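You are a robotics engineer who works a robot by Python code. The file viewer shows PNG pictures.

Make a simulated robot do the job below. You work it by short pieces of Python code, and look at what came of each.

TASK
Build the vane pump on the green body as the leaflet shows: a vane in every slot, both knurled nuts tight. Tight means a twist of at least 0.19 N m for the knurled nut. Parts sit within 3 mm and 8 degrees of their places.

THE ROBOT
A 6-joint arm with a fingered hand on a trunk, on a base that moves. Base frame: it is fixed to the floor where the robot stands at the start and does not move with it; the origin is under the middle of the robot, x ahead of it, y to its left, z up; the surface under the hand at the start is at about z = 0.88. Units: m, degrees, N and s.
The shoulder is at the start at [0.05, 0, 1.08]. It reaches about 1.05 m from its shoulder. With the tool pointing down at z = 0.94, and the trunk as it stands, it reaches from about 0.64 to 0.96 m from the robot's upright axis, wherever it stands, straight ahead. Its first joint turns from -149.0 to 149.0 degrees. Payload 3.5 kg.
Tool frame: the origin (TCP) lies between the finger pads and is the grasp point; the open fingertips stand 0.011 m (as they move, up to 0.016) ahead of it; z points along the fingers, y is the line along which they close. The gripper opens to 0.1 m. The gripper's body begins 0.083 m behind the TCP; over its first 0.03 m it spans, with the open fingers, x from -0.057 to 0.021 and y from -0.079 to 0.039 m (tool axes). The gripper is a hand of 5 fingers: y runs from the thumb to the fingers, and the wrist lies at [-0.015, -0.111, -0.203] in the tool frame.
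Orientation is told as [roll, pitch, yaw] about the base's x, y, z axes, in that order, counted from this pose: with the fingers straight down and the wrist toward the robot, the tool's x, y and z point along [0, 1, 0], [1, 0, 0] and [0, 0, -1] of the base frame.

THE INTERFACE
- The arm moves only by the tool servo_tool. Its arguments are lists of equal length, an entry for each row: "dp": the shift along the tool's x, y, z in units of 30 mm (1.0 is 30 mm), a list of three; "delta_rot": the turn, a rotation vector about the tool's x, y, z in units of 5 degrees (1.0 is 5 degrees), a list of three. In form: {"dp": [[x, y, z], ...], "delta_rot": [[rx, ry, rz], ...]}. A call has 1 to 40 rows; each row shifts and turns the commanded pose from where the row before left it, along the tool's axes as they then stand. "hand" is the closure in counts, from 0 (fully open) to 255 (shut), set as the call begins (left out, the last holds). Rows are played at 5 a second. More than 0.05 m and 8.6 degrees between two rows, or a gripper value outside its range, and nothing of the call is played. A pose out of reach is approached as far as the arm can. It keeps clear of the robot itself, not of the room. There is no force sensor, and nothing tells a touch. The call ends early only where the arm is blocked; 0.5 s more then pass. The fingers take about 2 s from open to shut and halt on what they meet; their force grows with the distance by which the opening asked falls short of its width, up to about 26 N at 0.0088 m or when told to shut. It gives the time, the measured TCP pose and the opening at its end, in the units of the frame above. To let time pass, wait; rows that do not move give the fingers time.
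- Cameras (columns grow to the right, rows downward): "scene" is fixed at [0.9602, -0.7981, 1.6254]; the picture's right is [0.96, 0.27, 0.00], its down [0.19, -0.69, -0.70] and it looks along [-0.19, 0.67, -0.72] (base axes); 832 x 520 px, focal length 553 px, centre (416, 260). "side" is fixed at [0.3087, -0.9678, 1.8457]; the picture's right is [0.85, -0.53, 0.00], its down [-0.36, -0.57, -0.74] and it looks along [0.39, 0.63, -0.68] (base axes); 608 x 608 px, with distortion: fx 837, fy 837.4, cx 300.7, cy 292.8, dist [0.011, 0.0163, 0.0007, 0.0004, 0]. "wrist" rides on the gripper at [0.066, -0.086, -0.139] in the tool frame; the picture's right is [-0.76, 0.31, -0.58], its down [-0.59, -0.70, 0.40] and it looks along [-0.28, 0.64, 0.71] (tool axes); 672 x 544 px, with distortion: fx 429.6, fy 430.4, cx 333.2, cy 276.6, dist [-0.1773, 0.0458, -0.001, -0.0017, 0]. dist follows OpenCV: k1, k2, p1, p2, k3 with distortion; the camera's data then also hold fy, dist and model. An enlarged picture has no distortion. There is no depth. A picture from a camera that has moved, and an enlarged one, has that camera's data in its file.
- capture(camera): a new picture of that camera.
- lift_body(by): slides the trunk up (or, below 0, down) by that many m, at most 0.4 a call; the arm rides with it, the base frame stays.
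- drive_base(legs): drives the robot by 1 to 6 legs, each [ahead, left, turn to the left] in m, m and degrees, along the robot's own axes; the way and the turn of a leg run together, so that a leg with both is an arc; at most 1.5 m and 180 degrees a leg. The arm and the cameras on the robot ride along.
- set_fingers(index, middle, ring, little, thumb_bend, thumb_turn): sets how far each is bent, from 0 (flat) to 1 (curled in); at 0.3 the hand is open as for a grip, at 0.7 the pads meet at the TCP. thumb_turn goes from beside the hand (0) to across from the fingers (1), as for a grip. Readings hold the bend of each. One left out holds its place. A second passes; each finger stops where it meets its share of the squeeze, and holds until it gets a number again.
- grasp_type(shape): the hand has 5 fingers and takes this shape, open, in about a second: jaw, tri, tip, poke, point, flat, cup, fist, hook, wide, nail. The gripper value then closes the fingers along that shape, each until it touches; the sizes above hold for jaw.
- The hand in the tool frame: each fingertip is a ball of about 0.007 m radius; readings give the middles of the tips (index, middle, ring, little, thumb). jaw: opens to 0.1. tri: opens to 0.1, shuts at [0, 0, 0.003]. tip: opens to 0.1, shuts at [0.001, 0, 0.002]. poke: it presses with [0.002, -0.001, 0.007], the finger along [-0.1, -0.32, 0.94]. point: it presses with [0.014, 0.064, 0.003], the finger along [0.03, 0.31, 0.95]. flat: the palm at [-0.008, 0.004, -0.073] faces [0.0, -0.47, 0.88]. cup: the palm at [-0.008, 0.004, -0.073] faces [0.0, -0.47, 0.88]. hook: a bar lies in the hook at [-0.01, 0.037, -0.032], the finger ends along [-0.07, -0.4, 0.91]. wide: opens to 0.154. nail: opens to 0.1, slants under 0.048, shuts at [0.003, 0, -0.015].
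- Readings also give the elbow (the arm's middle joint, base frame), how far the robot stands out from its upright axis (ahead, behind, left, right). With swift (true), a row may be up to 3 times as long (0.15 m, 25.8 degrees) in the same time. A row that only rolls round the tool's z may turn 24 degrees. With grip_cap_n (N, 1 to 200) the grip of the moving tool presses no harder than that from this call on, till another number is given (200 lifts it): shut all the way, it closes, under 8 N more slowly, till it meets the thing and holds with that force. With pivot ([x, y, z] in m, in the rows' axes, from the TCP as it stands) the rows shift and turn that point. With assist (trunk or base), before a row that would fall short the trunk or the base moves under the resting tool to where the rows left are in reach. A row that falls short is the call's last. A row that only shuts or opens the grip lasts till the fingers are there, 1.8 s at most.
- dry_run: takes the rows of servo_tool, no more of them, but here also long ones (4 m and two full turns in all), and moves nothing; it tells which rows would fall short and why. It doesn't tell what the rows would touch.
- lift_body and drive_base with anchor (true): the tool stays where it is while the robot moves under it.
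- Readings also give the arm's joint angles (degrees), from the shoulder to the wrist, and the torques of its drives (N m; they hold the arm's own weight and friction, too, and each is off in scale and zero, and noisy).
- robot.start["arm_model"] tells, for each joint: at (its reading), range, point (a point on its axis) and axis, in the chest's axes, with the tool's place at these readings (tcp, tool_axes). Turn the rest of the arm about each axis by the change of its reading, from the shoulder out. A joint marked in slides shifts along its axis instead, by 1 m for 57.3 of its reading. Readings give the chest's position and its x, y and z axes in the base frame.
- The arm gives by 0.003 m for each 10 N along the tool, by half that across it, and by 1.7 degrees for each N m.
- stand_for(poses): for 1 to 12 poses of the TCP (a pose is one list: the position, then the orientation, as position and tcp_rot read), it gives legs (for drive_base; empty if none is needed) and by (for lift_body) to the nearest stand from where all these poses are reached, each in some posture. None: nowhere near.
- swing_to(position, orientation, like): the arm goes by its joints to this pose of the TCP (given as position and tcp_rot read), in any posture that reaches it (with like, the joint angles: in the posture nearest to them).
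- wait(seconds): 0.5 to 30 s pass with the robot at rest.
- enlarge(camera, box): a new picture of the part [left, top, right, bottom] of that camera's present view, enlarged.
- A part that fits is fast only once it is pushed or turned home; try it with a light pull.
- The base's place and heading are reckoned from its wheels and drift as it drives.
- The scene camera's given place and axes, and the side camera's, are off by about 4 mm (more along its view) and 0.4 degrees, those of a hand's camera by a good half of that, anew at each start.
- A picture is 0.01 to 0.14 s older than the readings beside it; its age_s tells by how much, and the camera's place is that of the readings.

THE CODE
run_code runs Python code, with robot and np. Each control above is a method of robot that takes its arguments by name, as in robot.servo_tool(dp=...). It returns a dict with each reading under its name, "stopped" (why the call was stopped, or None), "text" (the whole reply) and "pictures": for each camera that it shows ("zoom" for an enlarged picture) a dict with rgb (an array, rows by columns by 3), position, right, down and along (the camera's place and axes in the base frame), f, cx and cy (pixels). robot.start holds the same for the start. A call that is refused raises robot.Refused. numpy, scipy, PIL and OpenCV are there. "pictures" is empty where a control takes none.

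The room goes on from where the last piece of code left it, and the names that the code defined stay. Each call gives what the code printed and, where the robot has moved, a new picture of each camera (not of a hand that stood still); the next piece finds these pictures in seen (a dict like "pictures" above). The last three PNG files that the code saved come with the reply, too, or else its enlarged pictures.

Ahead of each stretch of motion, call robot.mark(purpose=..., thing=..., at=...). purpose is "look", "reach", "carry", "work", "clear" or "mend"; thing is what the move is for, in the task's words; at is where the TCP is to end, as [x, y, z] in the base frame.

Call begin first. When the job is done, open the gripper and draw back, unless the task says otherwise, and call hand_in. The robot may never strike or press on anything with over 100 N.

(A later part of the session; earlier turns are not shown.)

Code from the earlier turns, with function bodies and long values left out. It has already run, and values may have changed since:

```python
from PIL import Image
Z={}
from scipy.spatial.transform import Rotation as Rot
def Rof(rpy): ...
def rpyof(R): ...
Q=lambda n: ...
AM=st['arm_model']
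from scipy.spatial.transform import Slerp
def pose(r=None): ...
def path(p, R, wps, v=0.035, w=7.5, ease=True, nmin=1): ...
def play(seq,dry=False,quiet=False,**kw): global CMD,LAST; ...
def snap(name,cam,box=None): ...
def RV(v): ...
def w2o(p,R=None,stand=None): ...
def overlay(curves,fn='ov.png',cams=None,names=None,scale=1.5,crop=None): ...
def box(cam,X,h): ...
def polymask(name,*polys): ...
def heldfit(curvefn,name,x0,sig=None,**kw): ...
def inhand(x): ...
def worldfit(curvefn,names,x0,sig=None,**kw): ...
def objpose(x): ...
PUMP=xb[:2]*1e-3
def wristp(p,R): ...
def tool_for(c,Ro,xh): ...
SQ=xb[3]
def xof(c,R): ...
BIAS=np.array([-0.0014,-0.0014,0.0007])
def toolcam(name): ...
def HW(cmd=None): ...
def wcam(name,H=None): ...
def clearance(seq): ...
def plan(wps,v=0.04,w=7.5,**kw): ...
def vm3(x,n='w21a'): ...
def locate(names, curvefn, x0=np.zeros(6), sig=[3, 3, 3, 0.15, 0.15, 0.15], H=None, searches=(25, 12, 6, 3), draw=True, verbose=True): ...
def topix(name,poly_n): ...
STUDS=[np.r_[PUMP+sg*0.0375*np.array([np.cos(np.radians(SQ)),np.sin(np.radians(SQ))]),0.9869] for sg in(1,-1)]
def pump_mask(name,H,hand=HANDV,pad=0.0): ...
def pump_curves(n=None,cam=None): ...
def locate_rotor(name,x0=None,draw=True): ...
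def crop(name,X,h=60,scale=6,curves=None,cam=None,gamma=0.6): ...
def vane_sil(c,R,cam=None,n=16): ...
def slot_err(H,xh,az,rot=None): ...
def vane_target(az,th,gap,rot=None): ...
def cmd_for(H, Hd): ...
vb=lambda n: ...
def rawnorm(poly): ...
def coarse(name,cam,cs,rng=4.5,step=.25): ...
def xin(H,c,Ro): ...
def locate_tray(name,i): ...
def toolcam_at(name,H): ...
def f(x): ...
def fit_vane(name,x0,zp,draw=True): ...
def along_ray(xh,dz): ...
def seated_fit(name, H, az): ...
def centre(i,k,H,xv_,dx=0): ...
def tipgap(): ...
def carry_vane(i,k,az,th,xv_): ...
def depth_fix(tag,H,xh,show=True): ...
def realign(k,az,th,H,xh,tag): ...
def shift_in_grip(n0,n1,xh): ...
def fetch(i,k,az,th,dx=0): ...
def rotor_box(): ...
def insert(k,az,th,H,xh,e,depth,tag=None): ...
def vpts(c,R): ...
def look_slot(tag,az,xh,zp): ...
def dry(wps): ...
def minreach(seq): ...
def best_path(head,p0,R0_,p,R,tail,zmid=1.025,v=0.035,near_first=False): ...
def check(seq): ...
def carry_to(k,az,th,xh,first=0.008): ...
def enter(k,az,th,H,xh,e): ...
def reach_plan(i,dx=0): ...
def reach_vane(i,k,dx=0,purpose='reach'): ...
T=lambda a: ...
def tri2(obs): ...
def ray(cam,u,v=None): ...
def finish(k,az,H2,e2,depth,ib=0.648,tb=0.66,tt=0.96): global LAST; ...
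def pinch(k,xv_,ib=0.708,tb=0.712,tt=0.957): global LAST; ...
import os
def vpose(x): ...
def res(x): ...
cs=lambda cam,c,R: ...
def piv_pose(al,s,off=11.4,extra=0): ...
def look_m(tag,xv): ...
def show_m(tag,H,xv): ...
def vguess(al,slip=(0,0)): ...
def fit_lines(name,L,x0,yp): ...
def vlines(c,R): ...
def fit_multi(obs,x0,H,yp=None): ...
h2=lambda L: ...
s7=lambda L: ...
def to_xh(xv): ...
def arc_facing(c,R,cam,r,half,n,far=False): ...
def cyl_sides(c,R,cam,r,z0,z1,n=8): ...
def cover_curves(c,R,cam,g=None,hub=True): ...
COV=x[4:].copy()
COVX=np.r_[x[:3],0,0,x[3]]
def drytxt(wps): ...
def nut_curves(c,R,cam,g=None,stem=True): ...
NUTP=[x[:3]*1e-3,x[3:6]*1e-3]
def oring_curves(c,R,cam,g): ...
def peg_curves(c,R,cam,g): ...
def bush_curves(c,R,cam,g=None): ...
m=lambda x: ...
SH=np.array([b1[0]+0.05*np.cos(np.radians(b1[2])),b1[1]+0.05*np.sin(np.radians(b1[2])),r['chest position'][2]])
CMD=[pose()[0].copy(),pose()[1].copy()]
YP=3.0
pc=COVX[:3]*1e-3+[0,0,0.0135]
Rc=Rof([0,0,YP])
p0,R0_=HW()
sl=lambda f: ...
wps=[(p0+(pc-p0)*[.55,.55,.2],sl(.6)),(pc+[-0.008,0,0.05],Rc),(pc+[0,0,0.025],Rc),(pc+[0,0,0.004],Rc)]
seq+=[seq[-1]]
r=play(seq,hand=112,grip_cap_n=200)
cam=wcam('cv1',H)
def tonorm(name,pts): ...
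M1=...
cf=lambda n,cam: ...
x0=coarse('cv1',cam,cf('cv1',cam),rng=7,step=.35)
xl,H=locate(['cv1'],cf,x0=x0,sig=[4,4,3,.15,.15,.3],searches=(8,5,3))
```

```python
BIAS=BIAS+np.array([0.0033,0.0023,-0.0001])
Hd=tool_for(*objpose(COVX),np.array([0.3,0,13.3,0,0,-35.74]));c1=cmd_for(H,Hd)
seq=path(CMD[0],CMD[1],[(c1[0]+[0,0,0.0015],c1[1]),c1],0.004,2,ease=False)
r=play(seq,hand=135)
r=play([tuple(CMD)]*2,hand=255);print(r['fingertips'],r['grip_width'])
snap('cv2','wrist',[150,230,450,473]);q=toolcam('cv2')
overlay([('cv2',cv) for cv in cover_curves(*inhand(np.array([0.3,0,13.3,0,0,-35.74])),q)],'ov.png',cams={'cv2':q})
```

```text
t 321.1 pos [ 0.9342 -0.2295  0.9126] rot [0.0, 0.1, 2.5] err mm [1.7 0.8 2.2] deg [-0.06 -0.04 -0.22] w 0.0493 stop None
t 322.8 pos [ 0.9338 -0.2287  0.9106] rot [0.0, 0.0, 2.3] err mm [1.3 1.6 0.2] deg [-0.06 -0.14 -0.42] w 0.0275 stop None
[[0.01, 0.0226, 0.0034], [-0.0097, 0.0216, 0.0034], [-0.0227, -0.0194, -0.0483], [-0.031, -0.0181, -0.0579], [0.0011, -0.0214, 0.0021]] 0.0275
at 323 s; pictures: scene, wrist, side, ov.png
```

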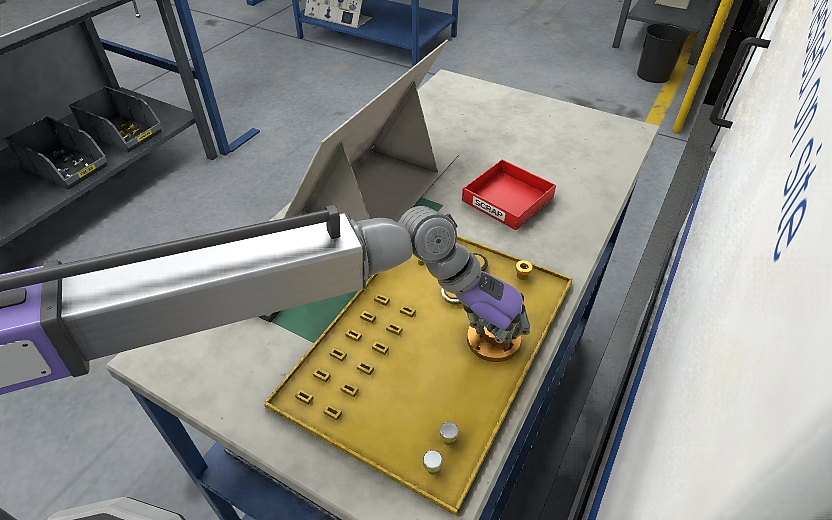

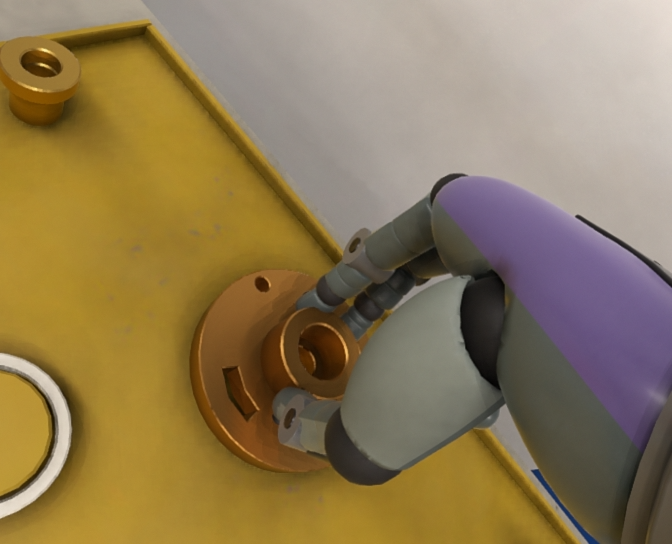

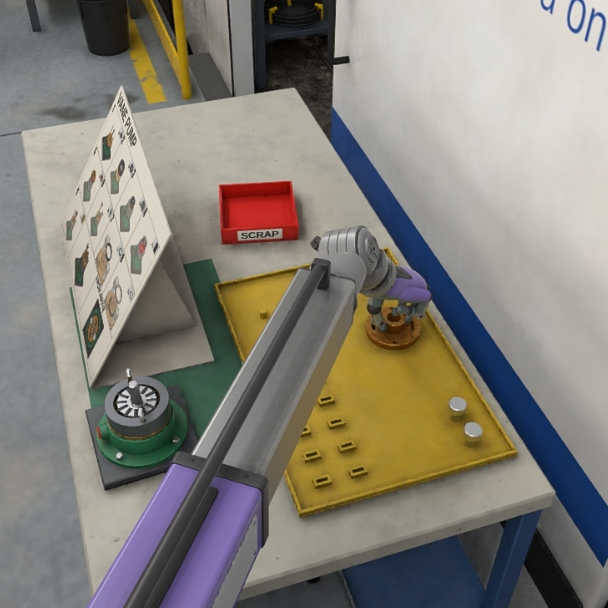

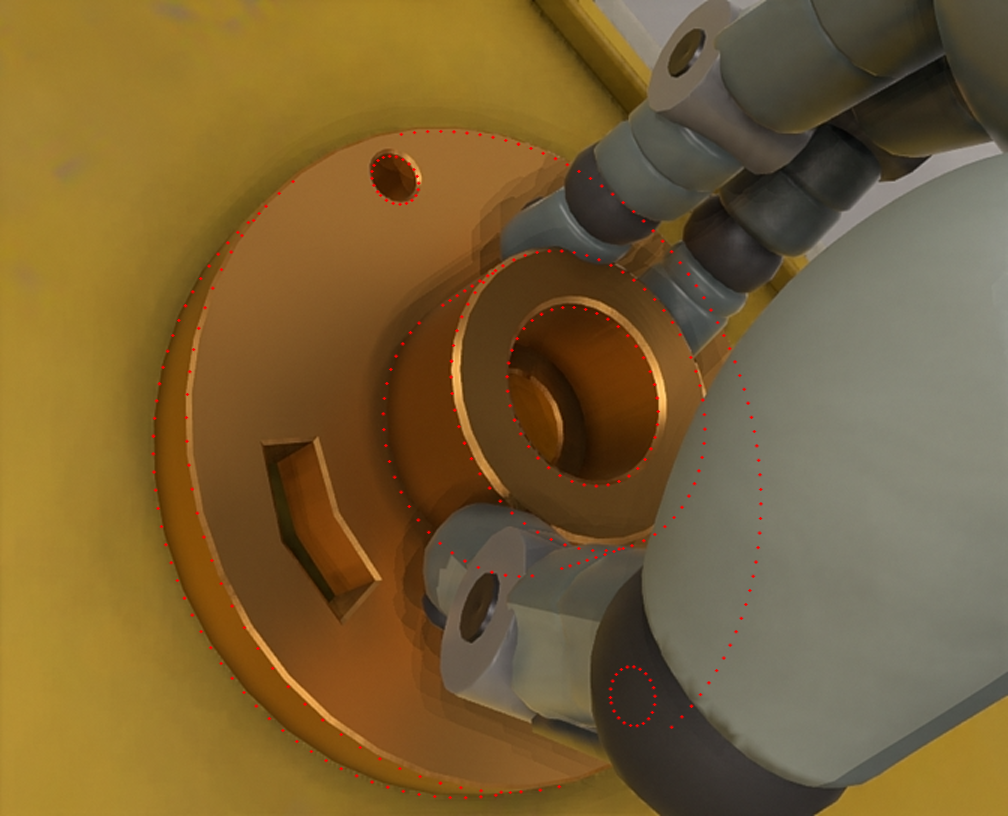

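```python
xc=np.array([0.3,0.2,13.3,0,0,-35.5])
ZC=0.9626+COV[1]*1e-3   # top of the plate when seated
def cover_goal(dz,xc): return tool_for(np.r_[PUMP,ZC+dz],RV([0,0,SQ]),xc)
p,R=cover_goal(0.0354+0.006,xc);p0,R0_=HW();print(p,rpyof(R))
sl=lambda f:Slerp([0,1],Rot.from_matrix([R0_,R]))([f]).as_matrix()[0]
wps=[(p0+[0,0,0.03],R0_),(p0+[-0.04,-0.003,0.085],sl(.1)),(np.array([0.72,-0.245,1.05]),sl(.55)),(np.array([0.56,-0.227,1.05]),sl(.95)),(p+[0.003,0,0.014],R),(p,R)]
seq=path(CMD[0],CMD[1],[(CMD[0]+[0,0,0.008],CMD[1])],v=0.004,ease=False)+[s_ for s_ in plan(wps,v=0.03) if s_[0][2]>CMD[0][2]+0.012];seq+=[seq[-1]]
print(len(seq),clearance(seq),minreach(seq));check(seq)
robot.mark(purpose='carry',thing='cover plate',at=w2o(p).tolist());r=play(seq);print(r['fingertips'],r['grip_width'])
snap('cv3','wrist',[150,230,450,473]);q=toolcam('cv3')
snap('cv3sc','scene',box('scene',np.r_[PUMP,0.99],70));snap('cv3sd','side',box('side',np.r_[PUMP,0.99],51))
overlay([('cv3',cv) for cv in cover_curves(*inhand(xc),q)],'ov.png',cams={'cv3':q})
H=HW();c_,R_=inhand(xc);cw,Rw=H[0]+H[1]@c_,H[1]@R_
Image.fromarray(np.hstack([crop(n,np.r_[PUMP,0.99],220,2,cover_curves(cw,Rw,Q(n))) for n in('cv3sc','cv3sd')])).save('c.png')
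```

```text
[ 0.506  -0.221   1.0296] [ 0.      0.     24.5812]
23 (np.float64(0.04590384923233162), (12, 0)) 0.5173859612877713
t 328.0 pos [ 0.5065 -0.2108  1.0305] rot [0.2, 0.1, 24.1] err mm [0.9 0.  1.5] deg [-0.01  0.06 -0.21] w 0.0249 stop None
[[0.01, 0.0226, 0.0034], [-0.0097, 0.0216, 0.0034], [-0.0229, -0.0198, -0.0554], [-0.0327, -0.017, -0.062], [0.0002, -0.0228, 0.002]] 0.0249
cv3sc crop origin 198 41 scale 2
cv3sd crop origin 82 86 scale 2
at 328 s; pictures: scene, wrist, side, ov.png, c.png
```

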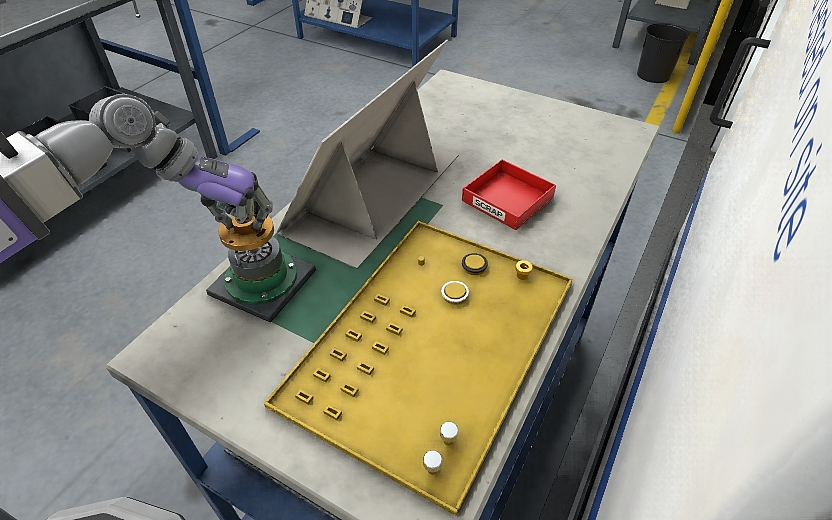

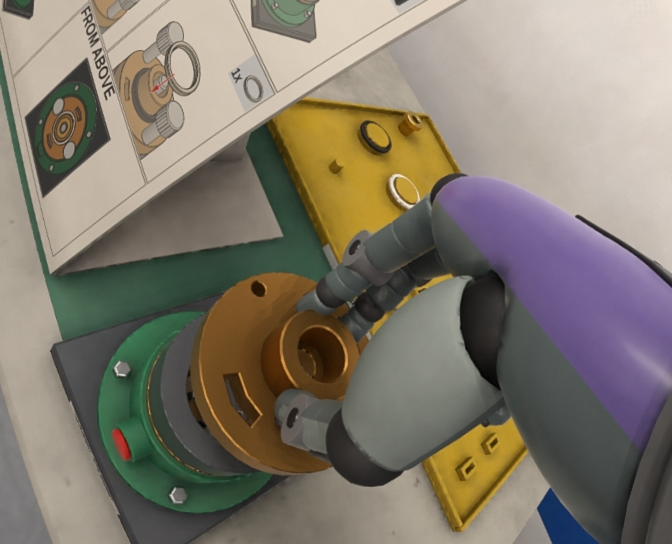

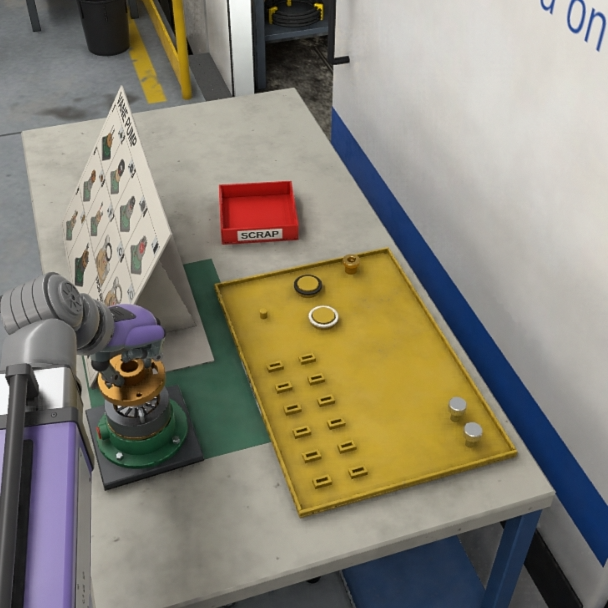

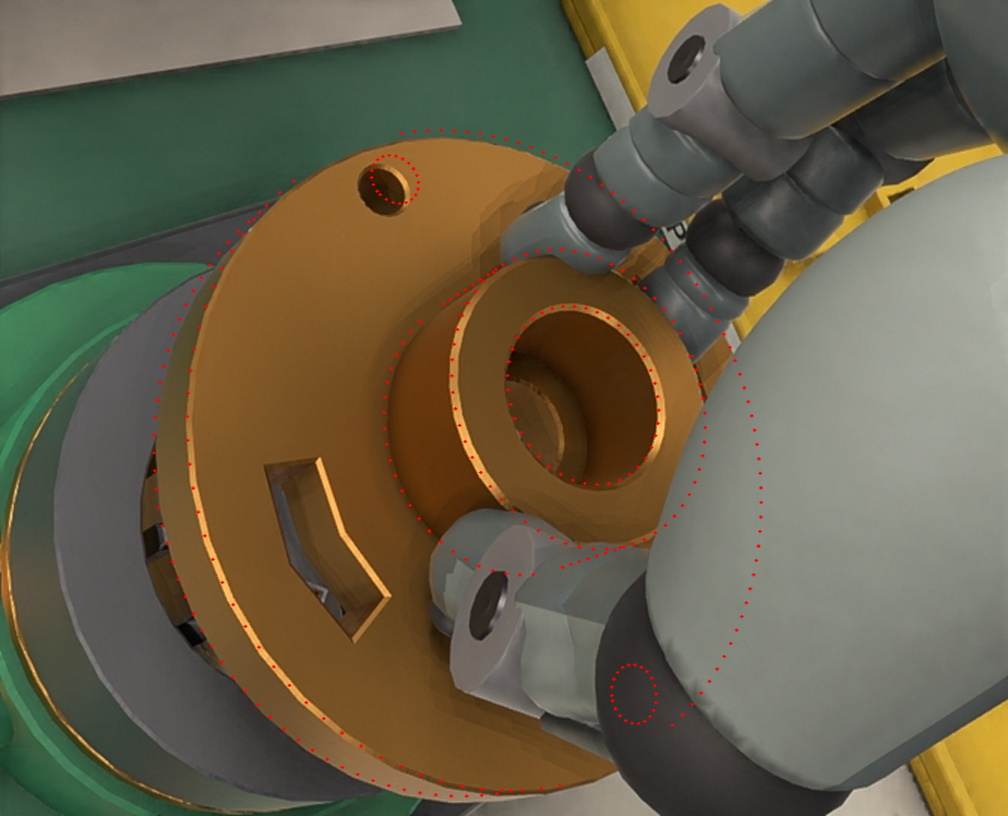

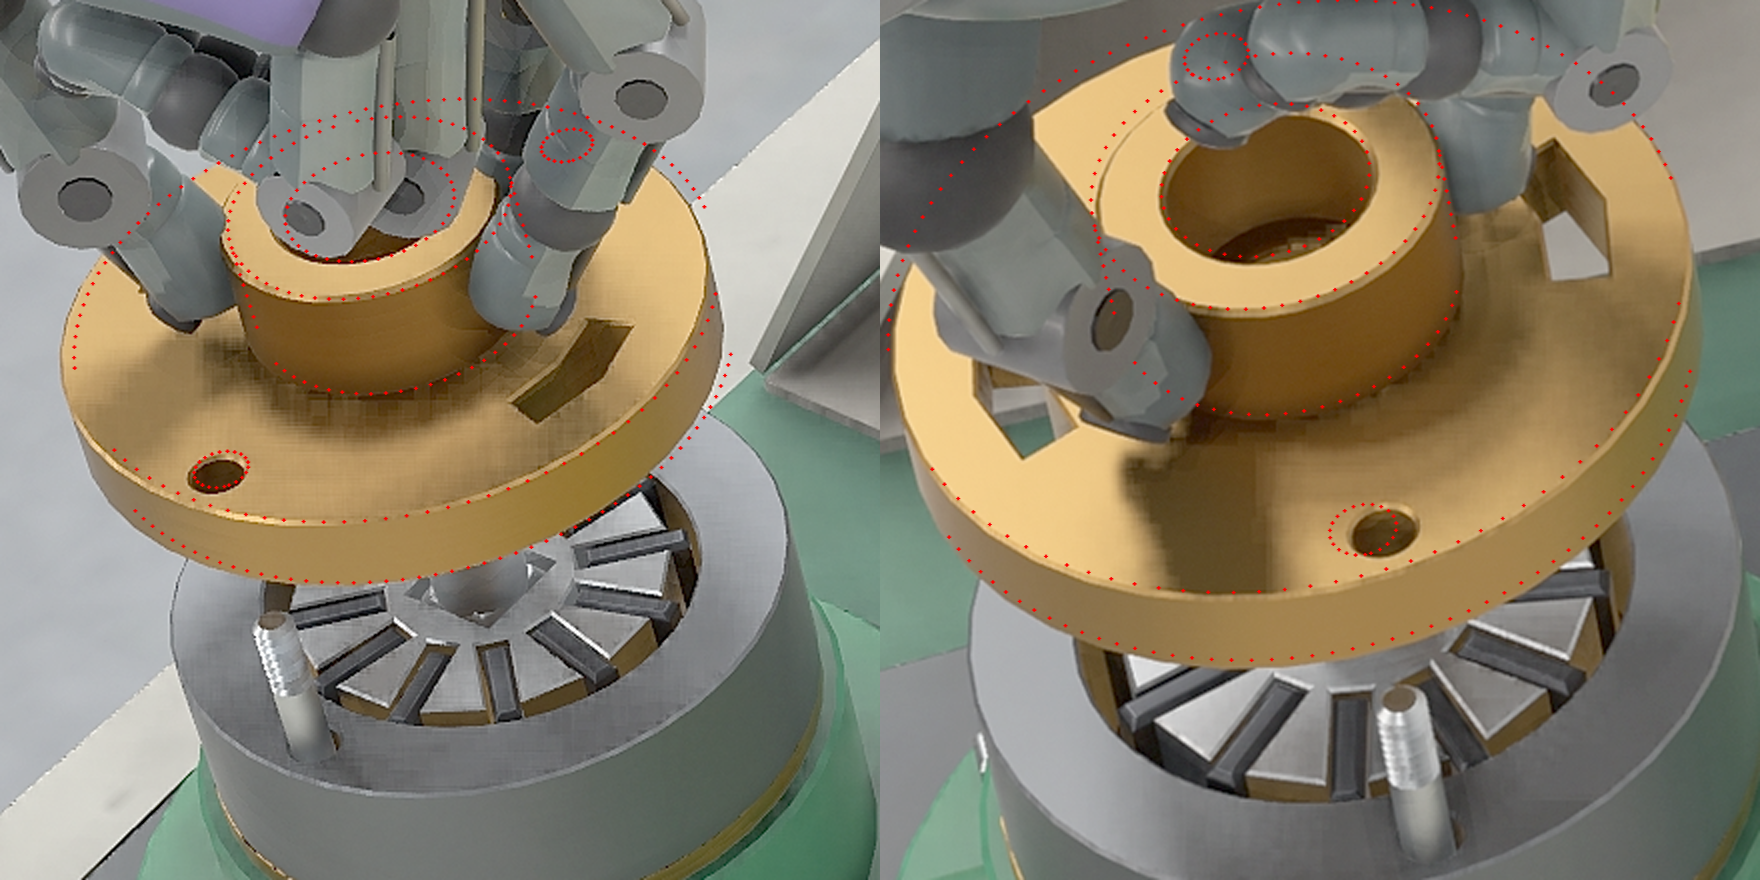

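```python
def cover_front(c,R,cam):
    Rp,T,Rh,Hh,Rb,rh,dh=COV;up=R[:,2]*1e-3;d=R.T@(cam['position']-c)
    o=[arc_facing(c-up*(T-.4),R,cam,Rp,84,70),arc_facing(c-up*.5,R,cam,Rp,84,60),arc_facing(c+R@[np.sign(d[0])*dh*1e-3,0,0]-up*.4,R,cam,rh,175,40,True)]
    return o+cyl_sides(c,R,cam,Rp,-T,-.5,10)+[arc_facing(c+up*(Hh-.5),R,cam,Rh,40,20),arc_facing(c,R,cam,Rh,35,16)]
def fit_cover(tag,x0):
    x=worldfit(cover_front,[tag+'sc',tag+'sd'],x0,sig=[3,3,3,2,2,3],searches=(12,8,5,3));c,R=objpose(x)
    b=c-R[:,2]*COV[1]*1e-3;print('cover bottom centre vs axis',np.round((b[:2]-PUMP)*1e3,2),'height over ring %.2f'%((b[2]-0.9626)*1e3),'tilt',np.round(x[3:5],2),'yaw off %.2f'%(x[5]-SQ))
    return x
xw=fit_cover('cv3',xof(cw,Rw));os.rename('ov.png','c.png')
M2=[tonorm('cv3',np.array(p_)/1.5) for p_ in([(490,200),(490,275),(620,285),(700,370),(1008,200),(1008,0),(660,0)],[(1008,140),(760,300),(680,420),(640,540),(560,530),(480,495),(415,560),(440,700),(600,780),(640,816),(1008,816)])]
polymask('cv3',*[topix('cv3',m_) for m_ in M2]);xc=heldfit(cover_curves,'cv3',xc,sig=[2,2,1,1,1,3],searches=(10,6,3))
```

```text
fit [ 505.72 -223.19 1017.3    -0.74   -0.46   81.51] n 432 of 452 medabs 0.61 sd [0.04 0.05 0.09 0.15 0.12 0.11]
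cover bottom centre vs axis [-0.19 -2.71] height over ring 42.43 tilt [-0.74 -0.46] yaw off 2.43
fit [ -0.38  -0.03  13.98   0.2   -1.18 -32.26] n 204 of 334 medabs 0.35 sd [0.03 0.05 0.11 0.12 0.13 0.16]
at 328 s; pictures: c.png, ov.png
```

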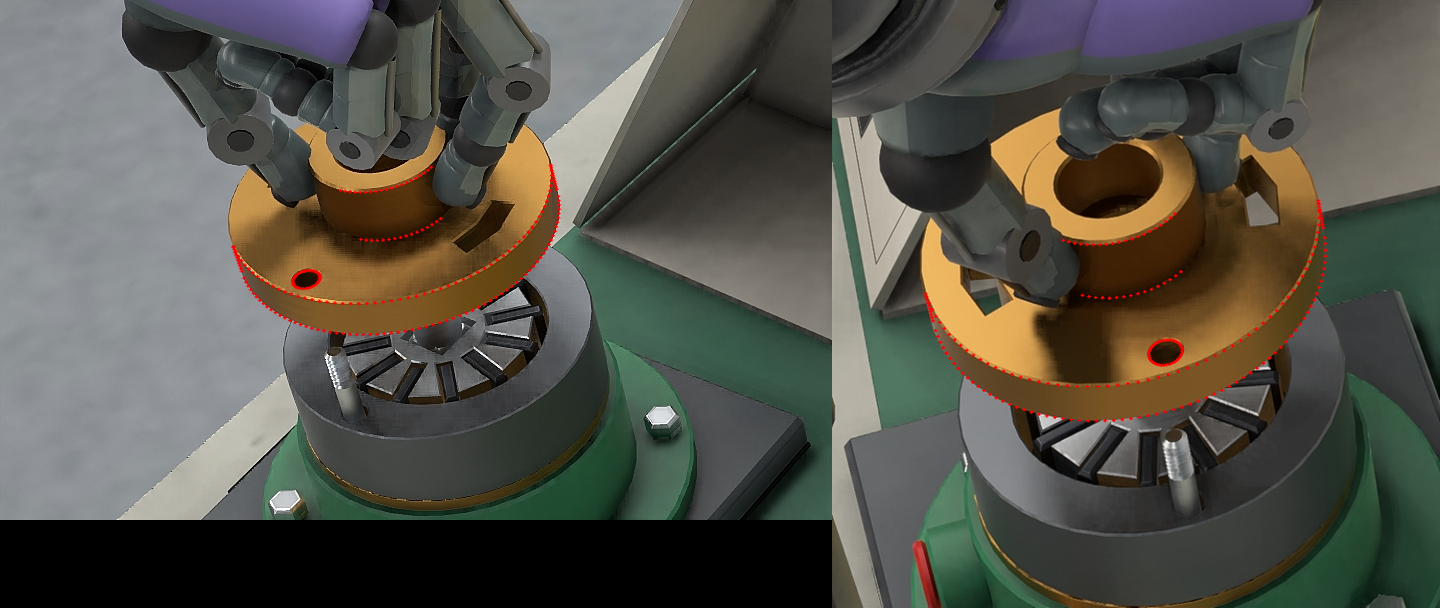

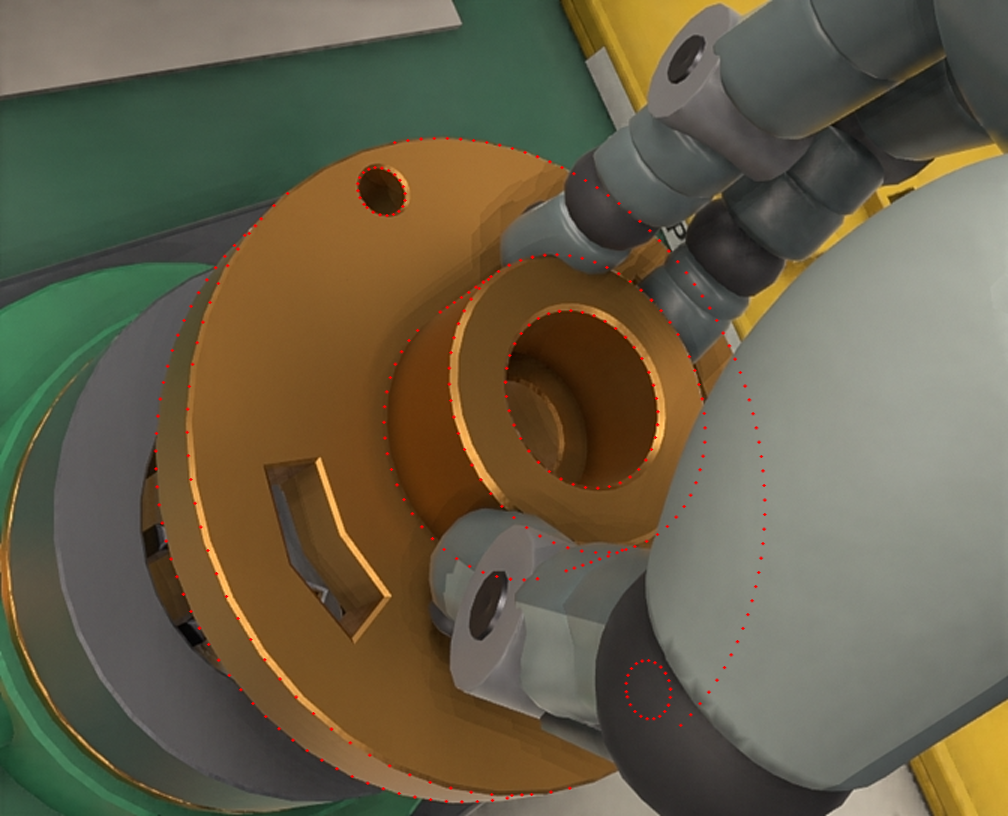

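```python
def obj_cmd(xw,c_goal,R_goal,relax=np.zeros(3)):
    # command that takes the held thing from its measured pose xw to the goal
    c,R=objpose(xw);Hh=HW();dR=R_goal@R.T
    Hd=(np.array(c_goal)+dR@(Hh[0]-c)-relax,dR@Hh[1]);return cmd_for(Hh,Hd)
def cov_at(h): return np.r_[PUMP,ZC+h*1e-3],RV([0,0,SQ])
c1=obj_cmd(xw,*cov_at(39),relax=np.array([0,0.0005,0]));c2=(c1[0]-[0,0,0.0115],c1[1])
seq=path(CMD[0],CMD[1],[c1],0.003,1.5,ease=False)+[c1]+path(c1[0],c1[1],[c2],0.002,2,ease=False);check(seq);r=play(seq)
def look_cov(tag,h):
    snap(tag+'sc','scene',box('scene',np.r_[PUMP,0.98],70));snap(tag+'sd','side',box('side',np.r_[PUMP,0.98],51))
    return fit_cover(tag,xof(*cov_at(h)))
xw=look_cov('cv4',27.5);print(r['joint torques'])
```

```text
t 330.1 pos [ 0.5075 -0.2085  1.0159] rot [1.3, 0.0, 21.9] err mm [1.5 0.4 1.8] deg [ 0.29 -0.05  0.03] w 0.0249 stop None
fit [ 506.46 -220.04 1003.04   -0.47    0.21   78.65] n 433 of 452 medabs 0.55 sd [0.04 0.05 0.09 0.15 0.12 0.11]
cover bottom centre vs axis [0.41 0.49] height over ring 28.18 tilt [-0.47  0.21] yaw off -0.43
[0.28, 18.41, -1.64, 3.4, -0.91, 1.45, 0.06]
at 330 s; pictures: scene, wrist, side, ov.png
```

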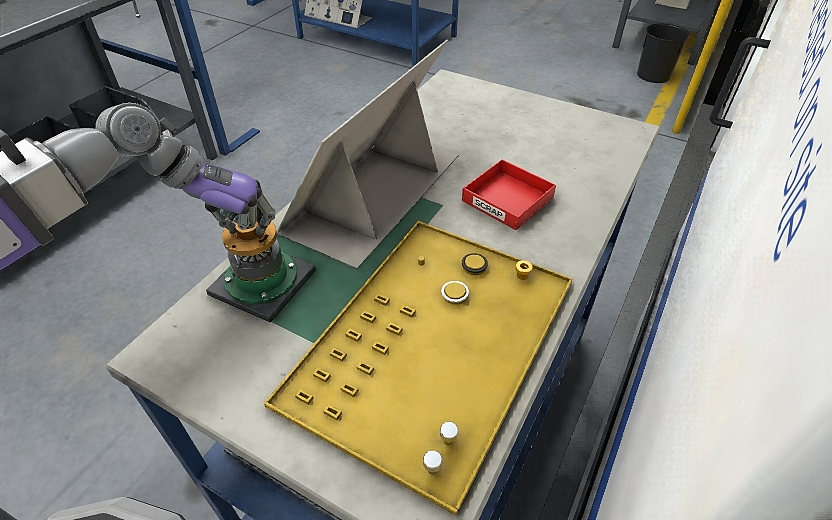

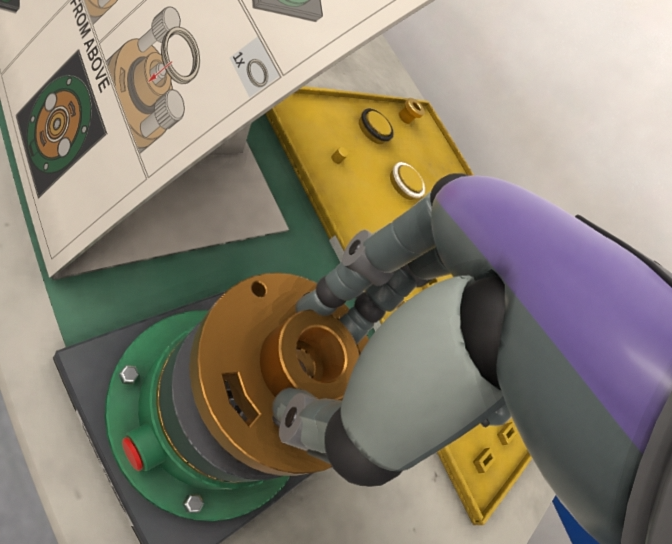

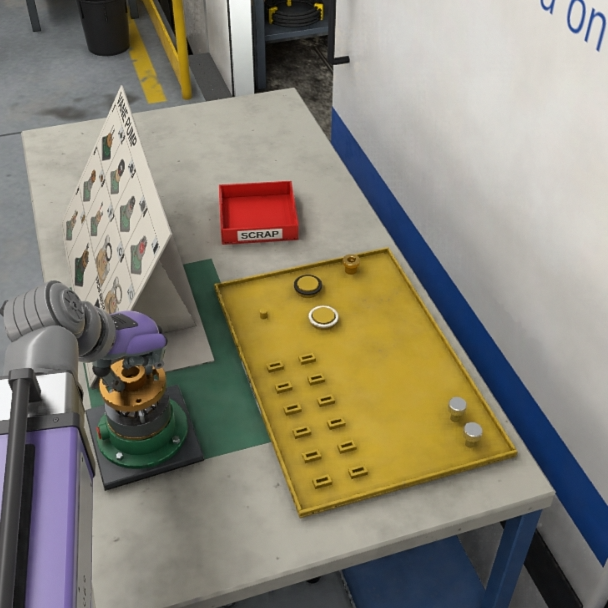

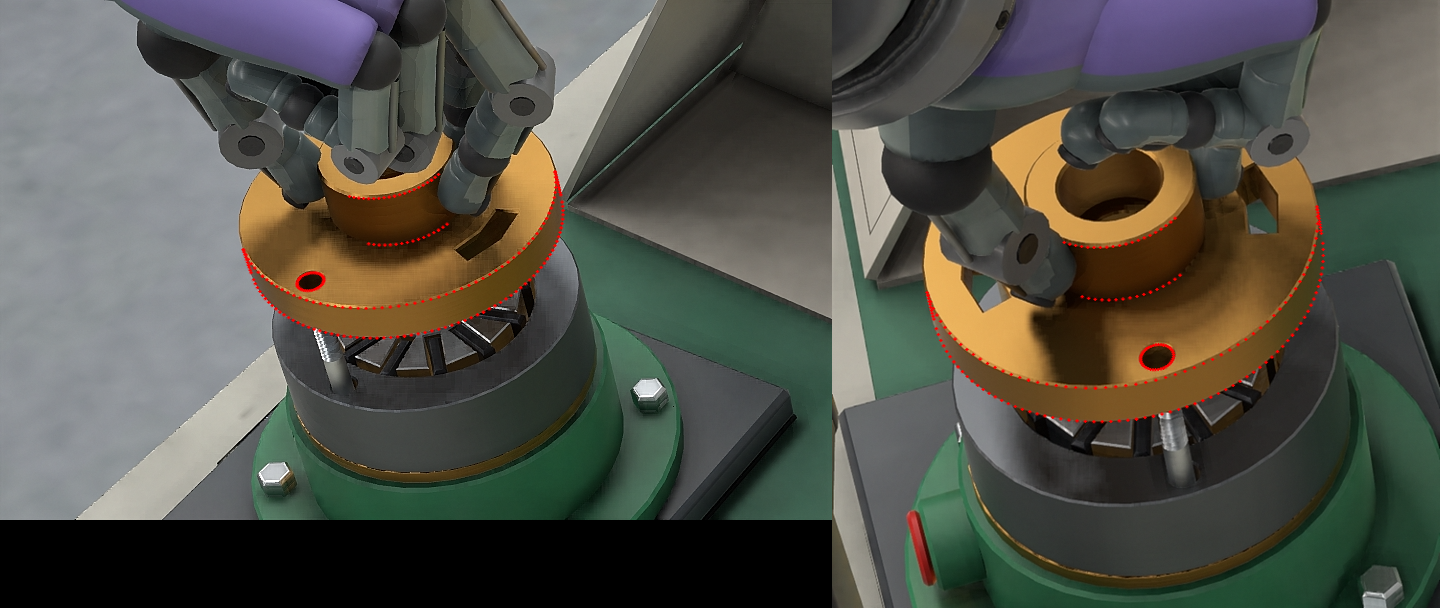

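```python
c1=obj_cmd(xw,*cov_at(26.5),relax=np.array([-0.0001,-0.0001,0]));c2=(c1[0]-[0,0,0.0095],c1[1])
seq=[c1]+path(c1[0],c1[1],[c2],0.002,2,ease=False);check(seq);r=play(seq)
xw=look_cov('cv5',17);print(r['joint torques'])
assert xw[2]*1e-3-ZC<0.0195
c3=obj_cmd(xw,*cov_at(-1.0));c3=(np.r_[(c3[0][:2]+CMD[0][:2])/2,c3[0][2]],CMD[1])
seq=path(CMD[0],CMD[1],[c3],0.004,2);check(seq);r=play(seq)
xw=look_cov('cv6',0);print(r['joint torques'])
```

```text
t 331.6 pos [ 0.5071 -0.2089  1.0045] rot [1.3, -0.1, 21.9] err mm [1.5 0.6 1.6] deg [-0.14  0.07 -0.41] w 0.0249 stop None
fit [ 505.95 -221.21  991.51   -0.25    0.46   78.56] n 431 of 452 medabs 0.49 sd [0.04 0.05 0.09 0.15 0.12 0.11]
cover bottom centre vs axis [-0.16 -0.63] height over ring 16.64 tilt [-0.25  0.46] yaw off -0.53
[-0.45, 18.45, -1.11, 2.03, -0.81, 1.26, 0.07]
t 332.9 pos [ 0.5058 -0.2093  0.9874] rot [1.3, -0.1, 21.9] err mm [ 0.2 -0.   2.1] deg [-0.14  0.07 -0.41] w 0.0253 stop None
fit [ 505.82 -220.64  974.4    -2.47   -0.03   79.78] n 417 of 452 medabs 0.80 sd [0.04 0.07 0.1  0.17 0.14 0.14]
cover bottom centre vs axis [-0.18 -0.53] height over ring -0.46 tilt [-2.47 -0.03] yaw off 0.70
[-1.4, 15.24, -0.94, -0.31, -0.22, 1.06, 0.07]
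at 333 s; pictures: scene, wrist, side, ov.png
```

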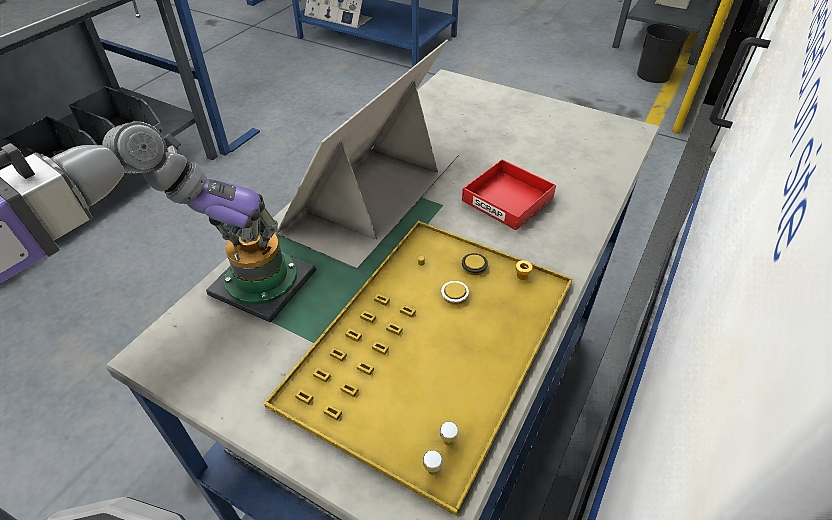

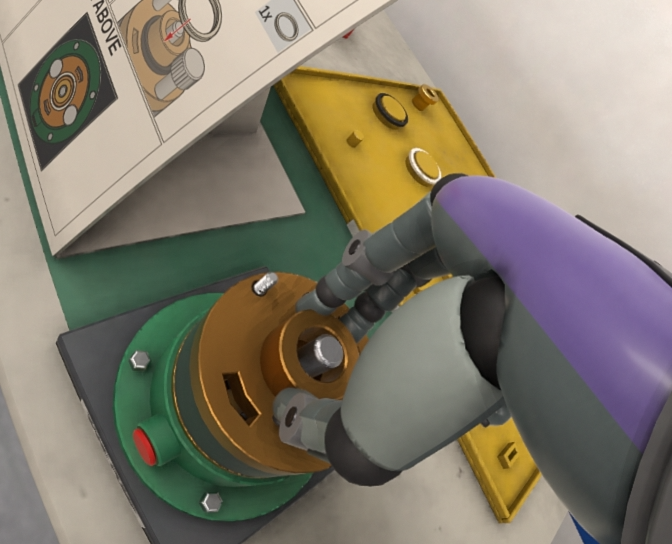

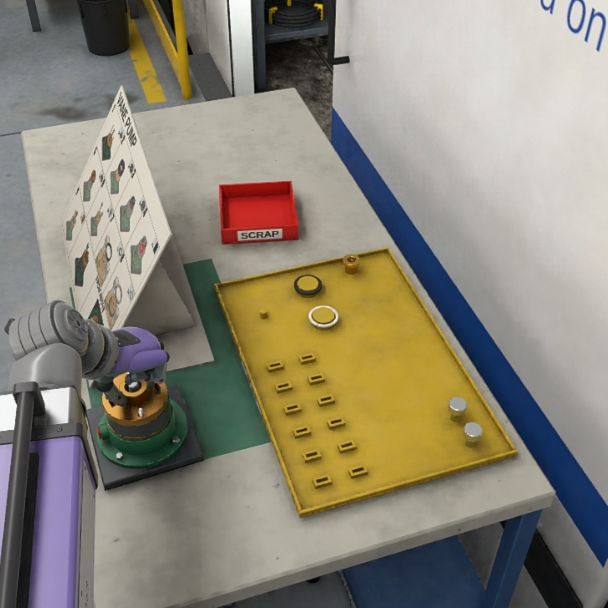

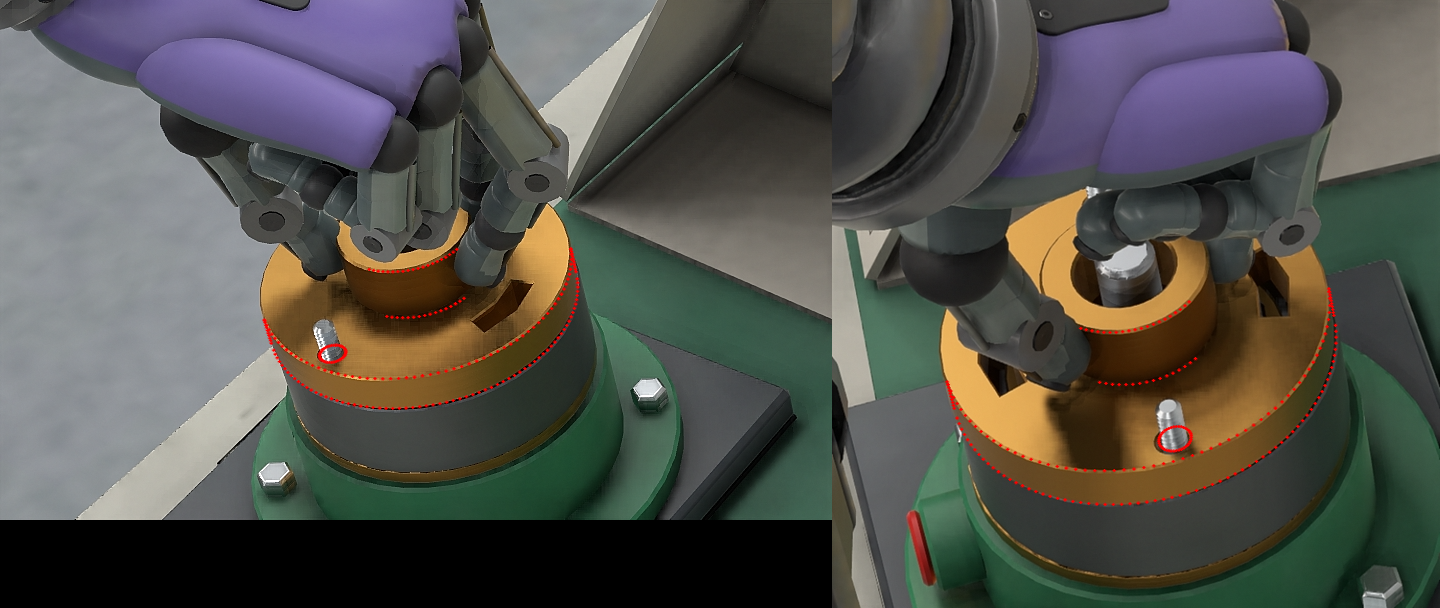

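```python
cfront2=lambda c,R,cam:[cv for j,cv in enumerate(cover_front(c,R,cam)) if j!=2]
x=worldfit(cfront2,['cv6sc','cv6sd'],xof(*cov_at(0)),sig=[3,3,3,1,1,.01],searches=(5,3));print('height over ring %.2f'%(x[2]-ZC*1e3));os.remove('ov.png')
def yaw_range(p,dz=0,dxy=(0,0)):
    out=[]
    for ys in(np.arange(20,-81,-5),np.arange(20,151,5)):
        pp=np.array(p)+[dxy[0],dxy[1],dz]
        t=drytxt([(pp+[0,0,0.03],20)]+[(pp,float(y)) for y in ys]);l=t.split('\n')[0]
        import re
        rows=[int(a) for a in re.findall(r'\d+',l.split('(')[0])] if 'short' in l else []
        out.append(([int(ys[k-2]) for k in rows if k>1],l[l.find('('):][:60] if rows else ''))
    return out
for nm,s_ in(('stud1',STUDS[0]),('stud2',STUDS[1])):
    for dz in(0,0.08,0.12):
        print(nm,dz,yaw_range(np.r_[s_[:2],1.008],dz))
print(yaw_range(np.r_[STUDS[1][:2],1.008],0,(0.03,0.0)),yaw_range(np.r_[STUDS[1][:2],1.008],0,(0.04,0.02)))
```

```text
fit [ 505.83 -220.73  974.77   -1.09   -0.27   79.08] n 337 of 372 medabs 0.72 sd [0.04 0.07 0.1  0.18 0.13 0.01]
height over ring -0.10
stud1 0 [([-65, -70, -75, -80], '(row 19: joint 5 at its end (1 is at the shoulder); short by'), ([140, 145, 150], "(row 26: the arm would meet the robot's body; short by 0.001")]
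stud1 0.08 [([-55, -60, -65, -70, -75, -80], '(row 17: joint 5 at its end (1 is at the shoulder); short by'), ([130, 135, 140, 145, 150], "(row 24: the arm would meet the robot's body; short by 0.0 m")]
stud1 0.12 [([-50, -55, -60, -65, -70, -75, -80], '(row 16: joint 5 at its end (1 is at the shoulder); short by'), ([125, 130, 135, 140, 145, 150], "(row 23: the arm would meet the robot's body; short by 0.0 m")]
stud2 0 [([-65, -70, -75, -80], '(row 19: joint 5 at its end (1 is at the shoulder); short by'), ([30, 35, 40, 45, 50, 55, 60, 65, 70, 75, 80, 85, 135, 140, 145, 150], '(row 4: joint 3 at its end (1 is at the shoulder); short by ')]
stud2 0.08 [([-55, -60, -65, -70, -75, -80], '(row 17: joint 5 at its end (1 is at the shoulder); short by'), ([125, 130, 135, 140, 145, 150], "(row 23: the arm would meet the robot's body; short by 0.001")]
stud2 0.12 [([-45, -50, -55, -60, -65, -70, -75, -80], '(row 15: joint 5 at its end (1 is at the shoulder); short by'), ([125, 130, 135, 140, 145, 150], "(row 23: the arm would meet the robot's body; short by 0.0 m")]
[([-70, -75, -80], '(row 20: joint 5 at its end (1 is at the shoulder); short by'), ([130, 135, 140, 145, 150], "(row 24: the arm would meet the robot's body; short by 0.0 m")] [([-70, -75, -80], '(row 20: joint 5 at its end (1 is at the shoulder); short by'), ([135, 140, 145, 150], "(row 25: the arm would meet the robot's body; short by 0.0 m")]
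at 333 s; pictures: scene, wrist, side
```

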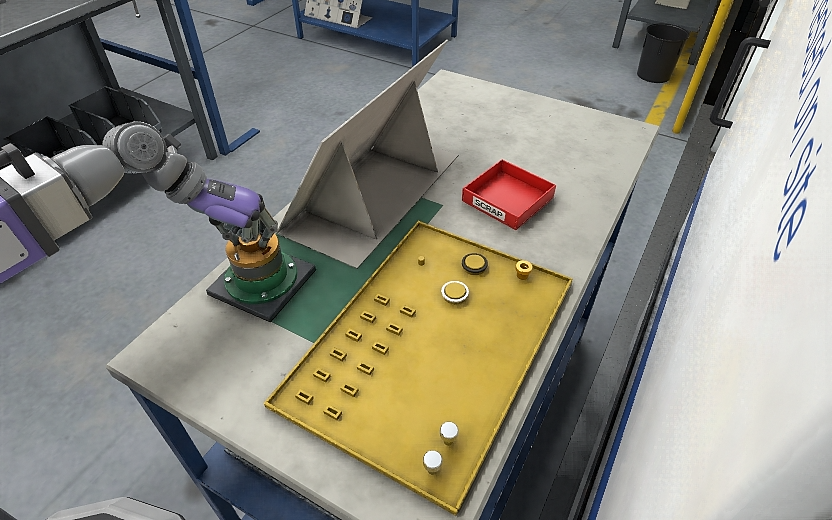

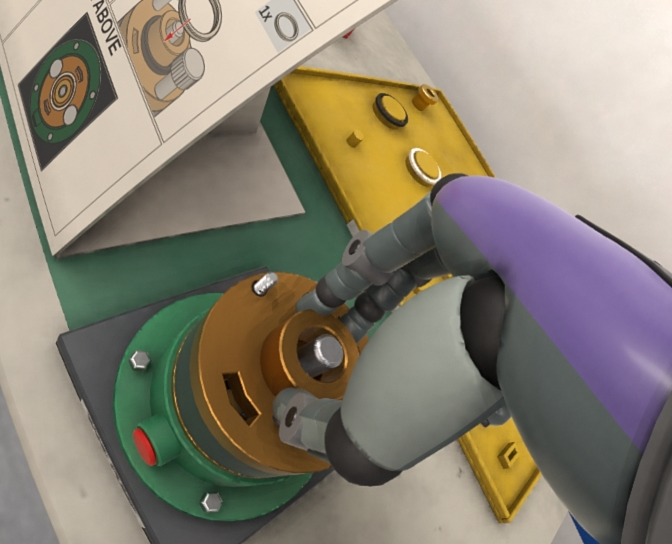

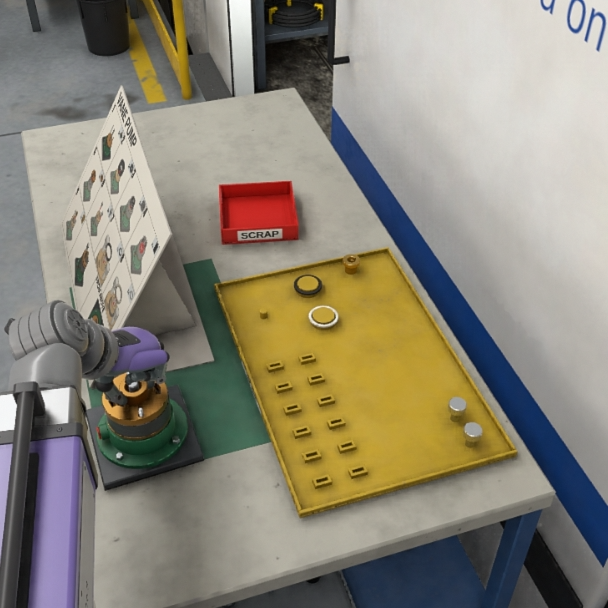

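```python
robot.mark(purpose='clear',thing='cover plate',at=(pose()[0]+[0,0,0.035]).tolist())
r=play([tuple(CMD)],hand=140);print(r['fingertips'],r['grip_width']);assert r['grip_width']>0.04
XN=np.array([0.3,0,-3.0,0,0,0.])
def nut_reach(i,yaw,up=0.035,err=np.zeros(3)):
    R=Rof([0,0,yaw]);p=NUTP[i]-R@XN[:3]*1e-3-err;p0,R0_=HW();sl=lambda f:Slerp([0,1],Rot.from_matrix([R0_,R]))([f]).as_matrix()[0]
    mid=p0+(p-p0)*0.4;mid[2]=max(1.02,p0[2]+up-0.01)
    wps=[(p0+[0,0,up*.7],R0_),(p0+[0.012,-0.006,up+0.004],R0_),(mid,sl(.45)),(p+[-0.012,0.004,0.05],R),(p+[0,0,0.022],R),(p+[0,0,0.002],R)]
    seq=plan(wps,v=0.04);seq=path(CMD[0],CMD[1],[(CMD[0]+[0,0,up*.6],CMD[1])],v=0.011,ease=False)+[s_ for j,s_ in enumerate(seq) if j>3 or s_[0][2]>CMD[0][2]+up*.6+0.004]
    seq+=[seq[-1]];print(len(seq),clearance(seq),minreach(seq));check(seq);return seq,p
seq,p=nut_reach(0,0,err=np.array([0,-0.001,0.0005]))
robot.mark(purpose='reach',thing='first knurled nut',at=w2o(p).tolist());r=play(seq,hand=145);print(r['fingertips'],r['grip_width'])
NB=[215,285,385,423]
snap('n1','wrist',NB);H=HW();cam=wcam('n1',H)
overlay([('n1',cv) for cv in nut_curves(NUTP[0],np.eye(3),cam)],'ov.png',cams={'n1':cam})
```

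```text
t 334.4 pos [ 0.505  -0.2096  0.9853] rot [1.3, -0.1, 22.1] err mm [-0.6 -0.3  0. ] deg [-0.14  0.07 -0.21] w 0.0484 stop None
[[0.0091, 0.0302, 0.0041], [-0.0098, 0.0311, 0.0026], [-0.0232, -0.0178, -0.0452], [-0.0349, -0.0169, -0.053], [0.0, -0.031, 0.0028]] 0.0484
17 (np.float64(0.06714028372973871), (1, 5)) 0.5145044344162079
t 338.6 pos [ 0.9006 -0.4219  0.9193] rot [0.3, 0.4, -0.3] err mm [-0.9  0.3  0.7] deg [ 0.15  0.29 -0.03] w 0.0416 stop None
[[0.0083, 0.0283, 0.0031], [-0.0093, 0.0275, 0.004], [-0.0238, -0.0172, -0.0412], [-0.0328, -0.0156, -0.0484], [-0.0007, -0.0296, 0.0032]] 0.0416
at 339 s; pictures: scene, wrist, side, ov.png
```

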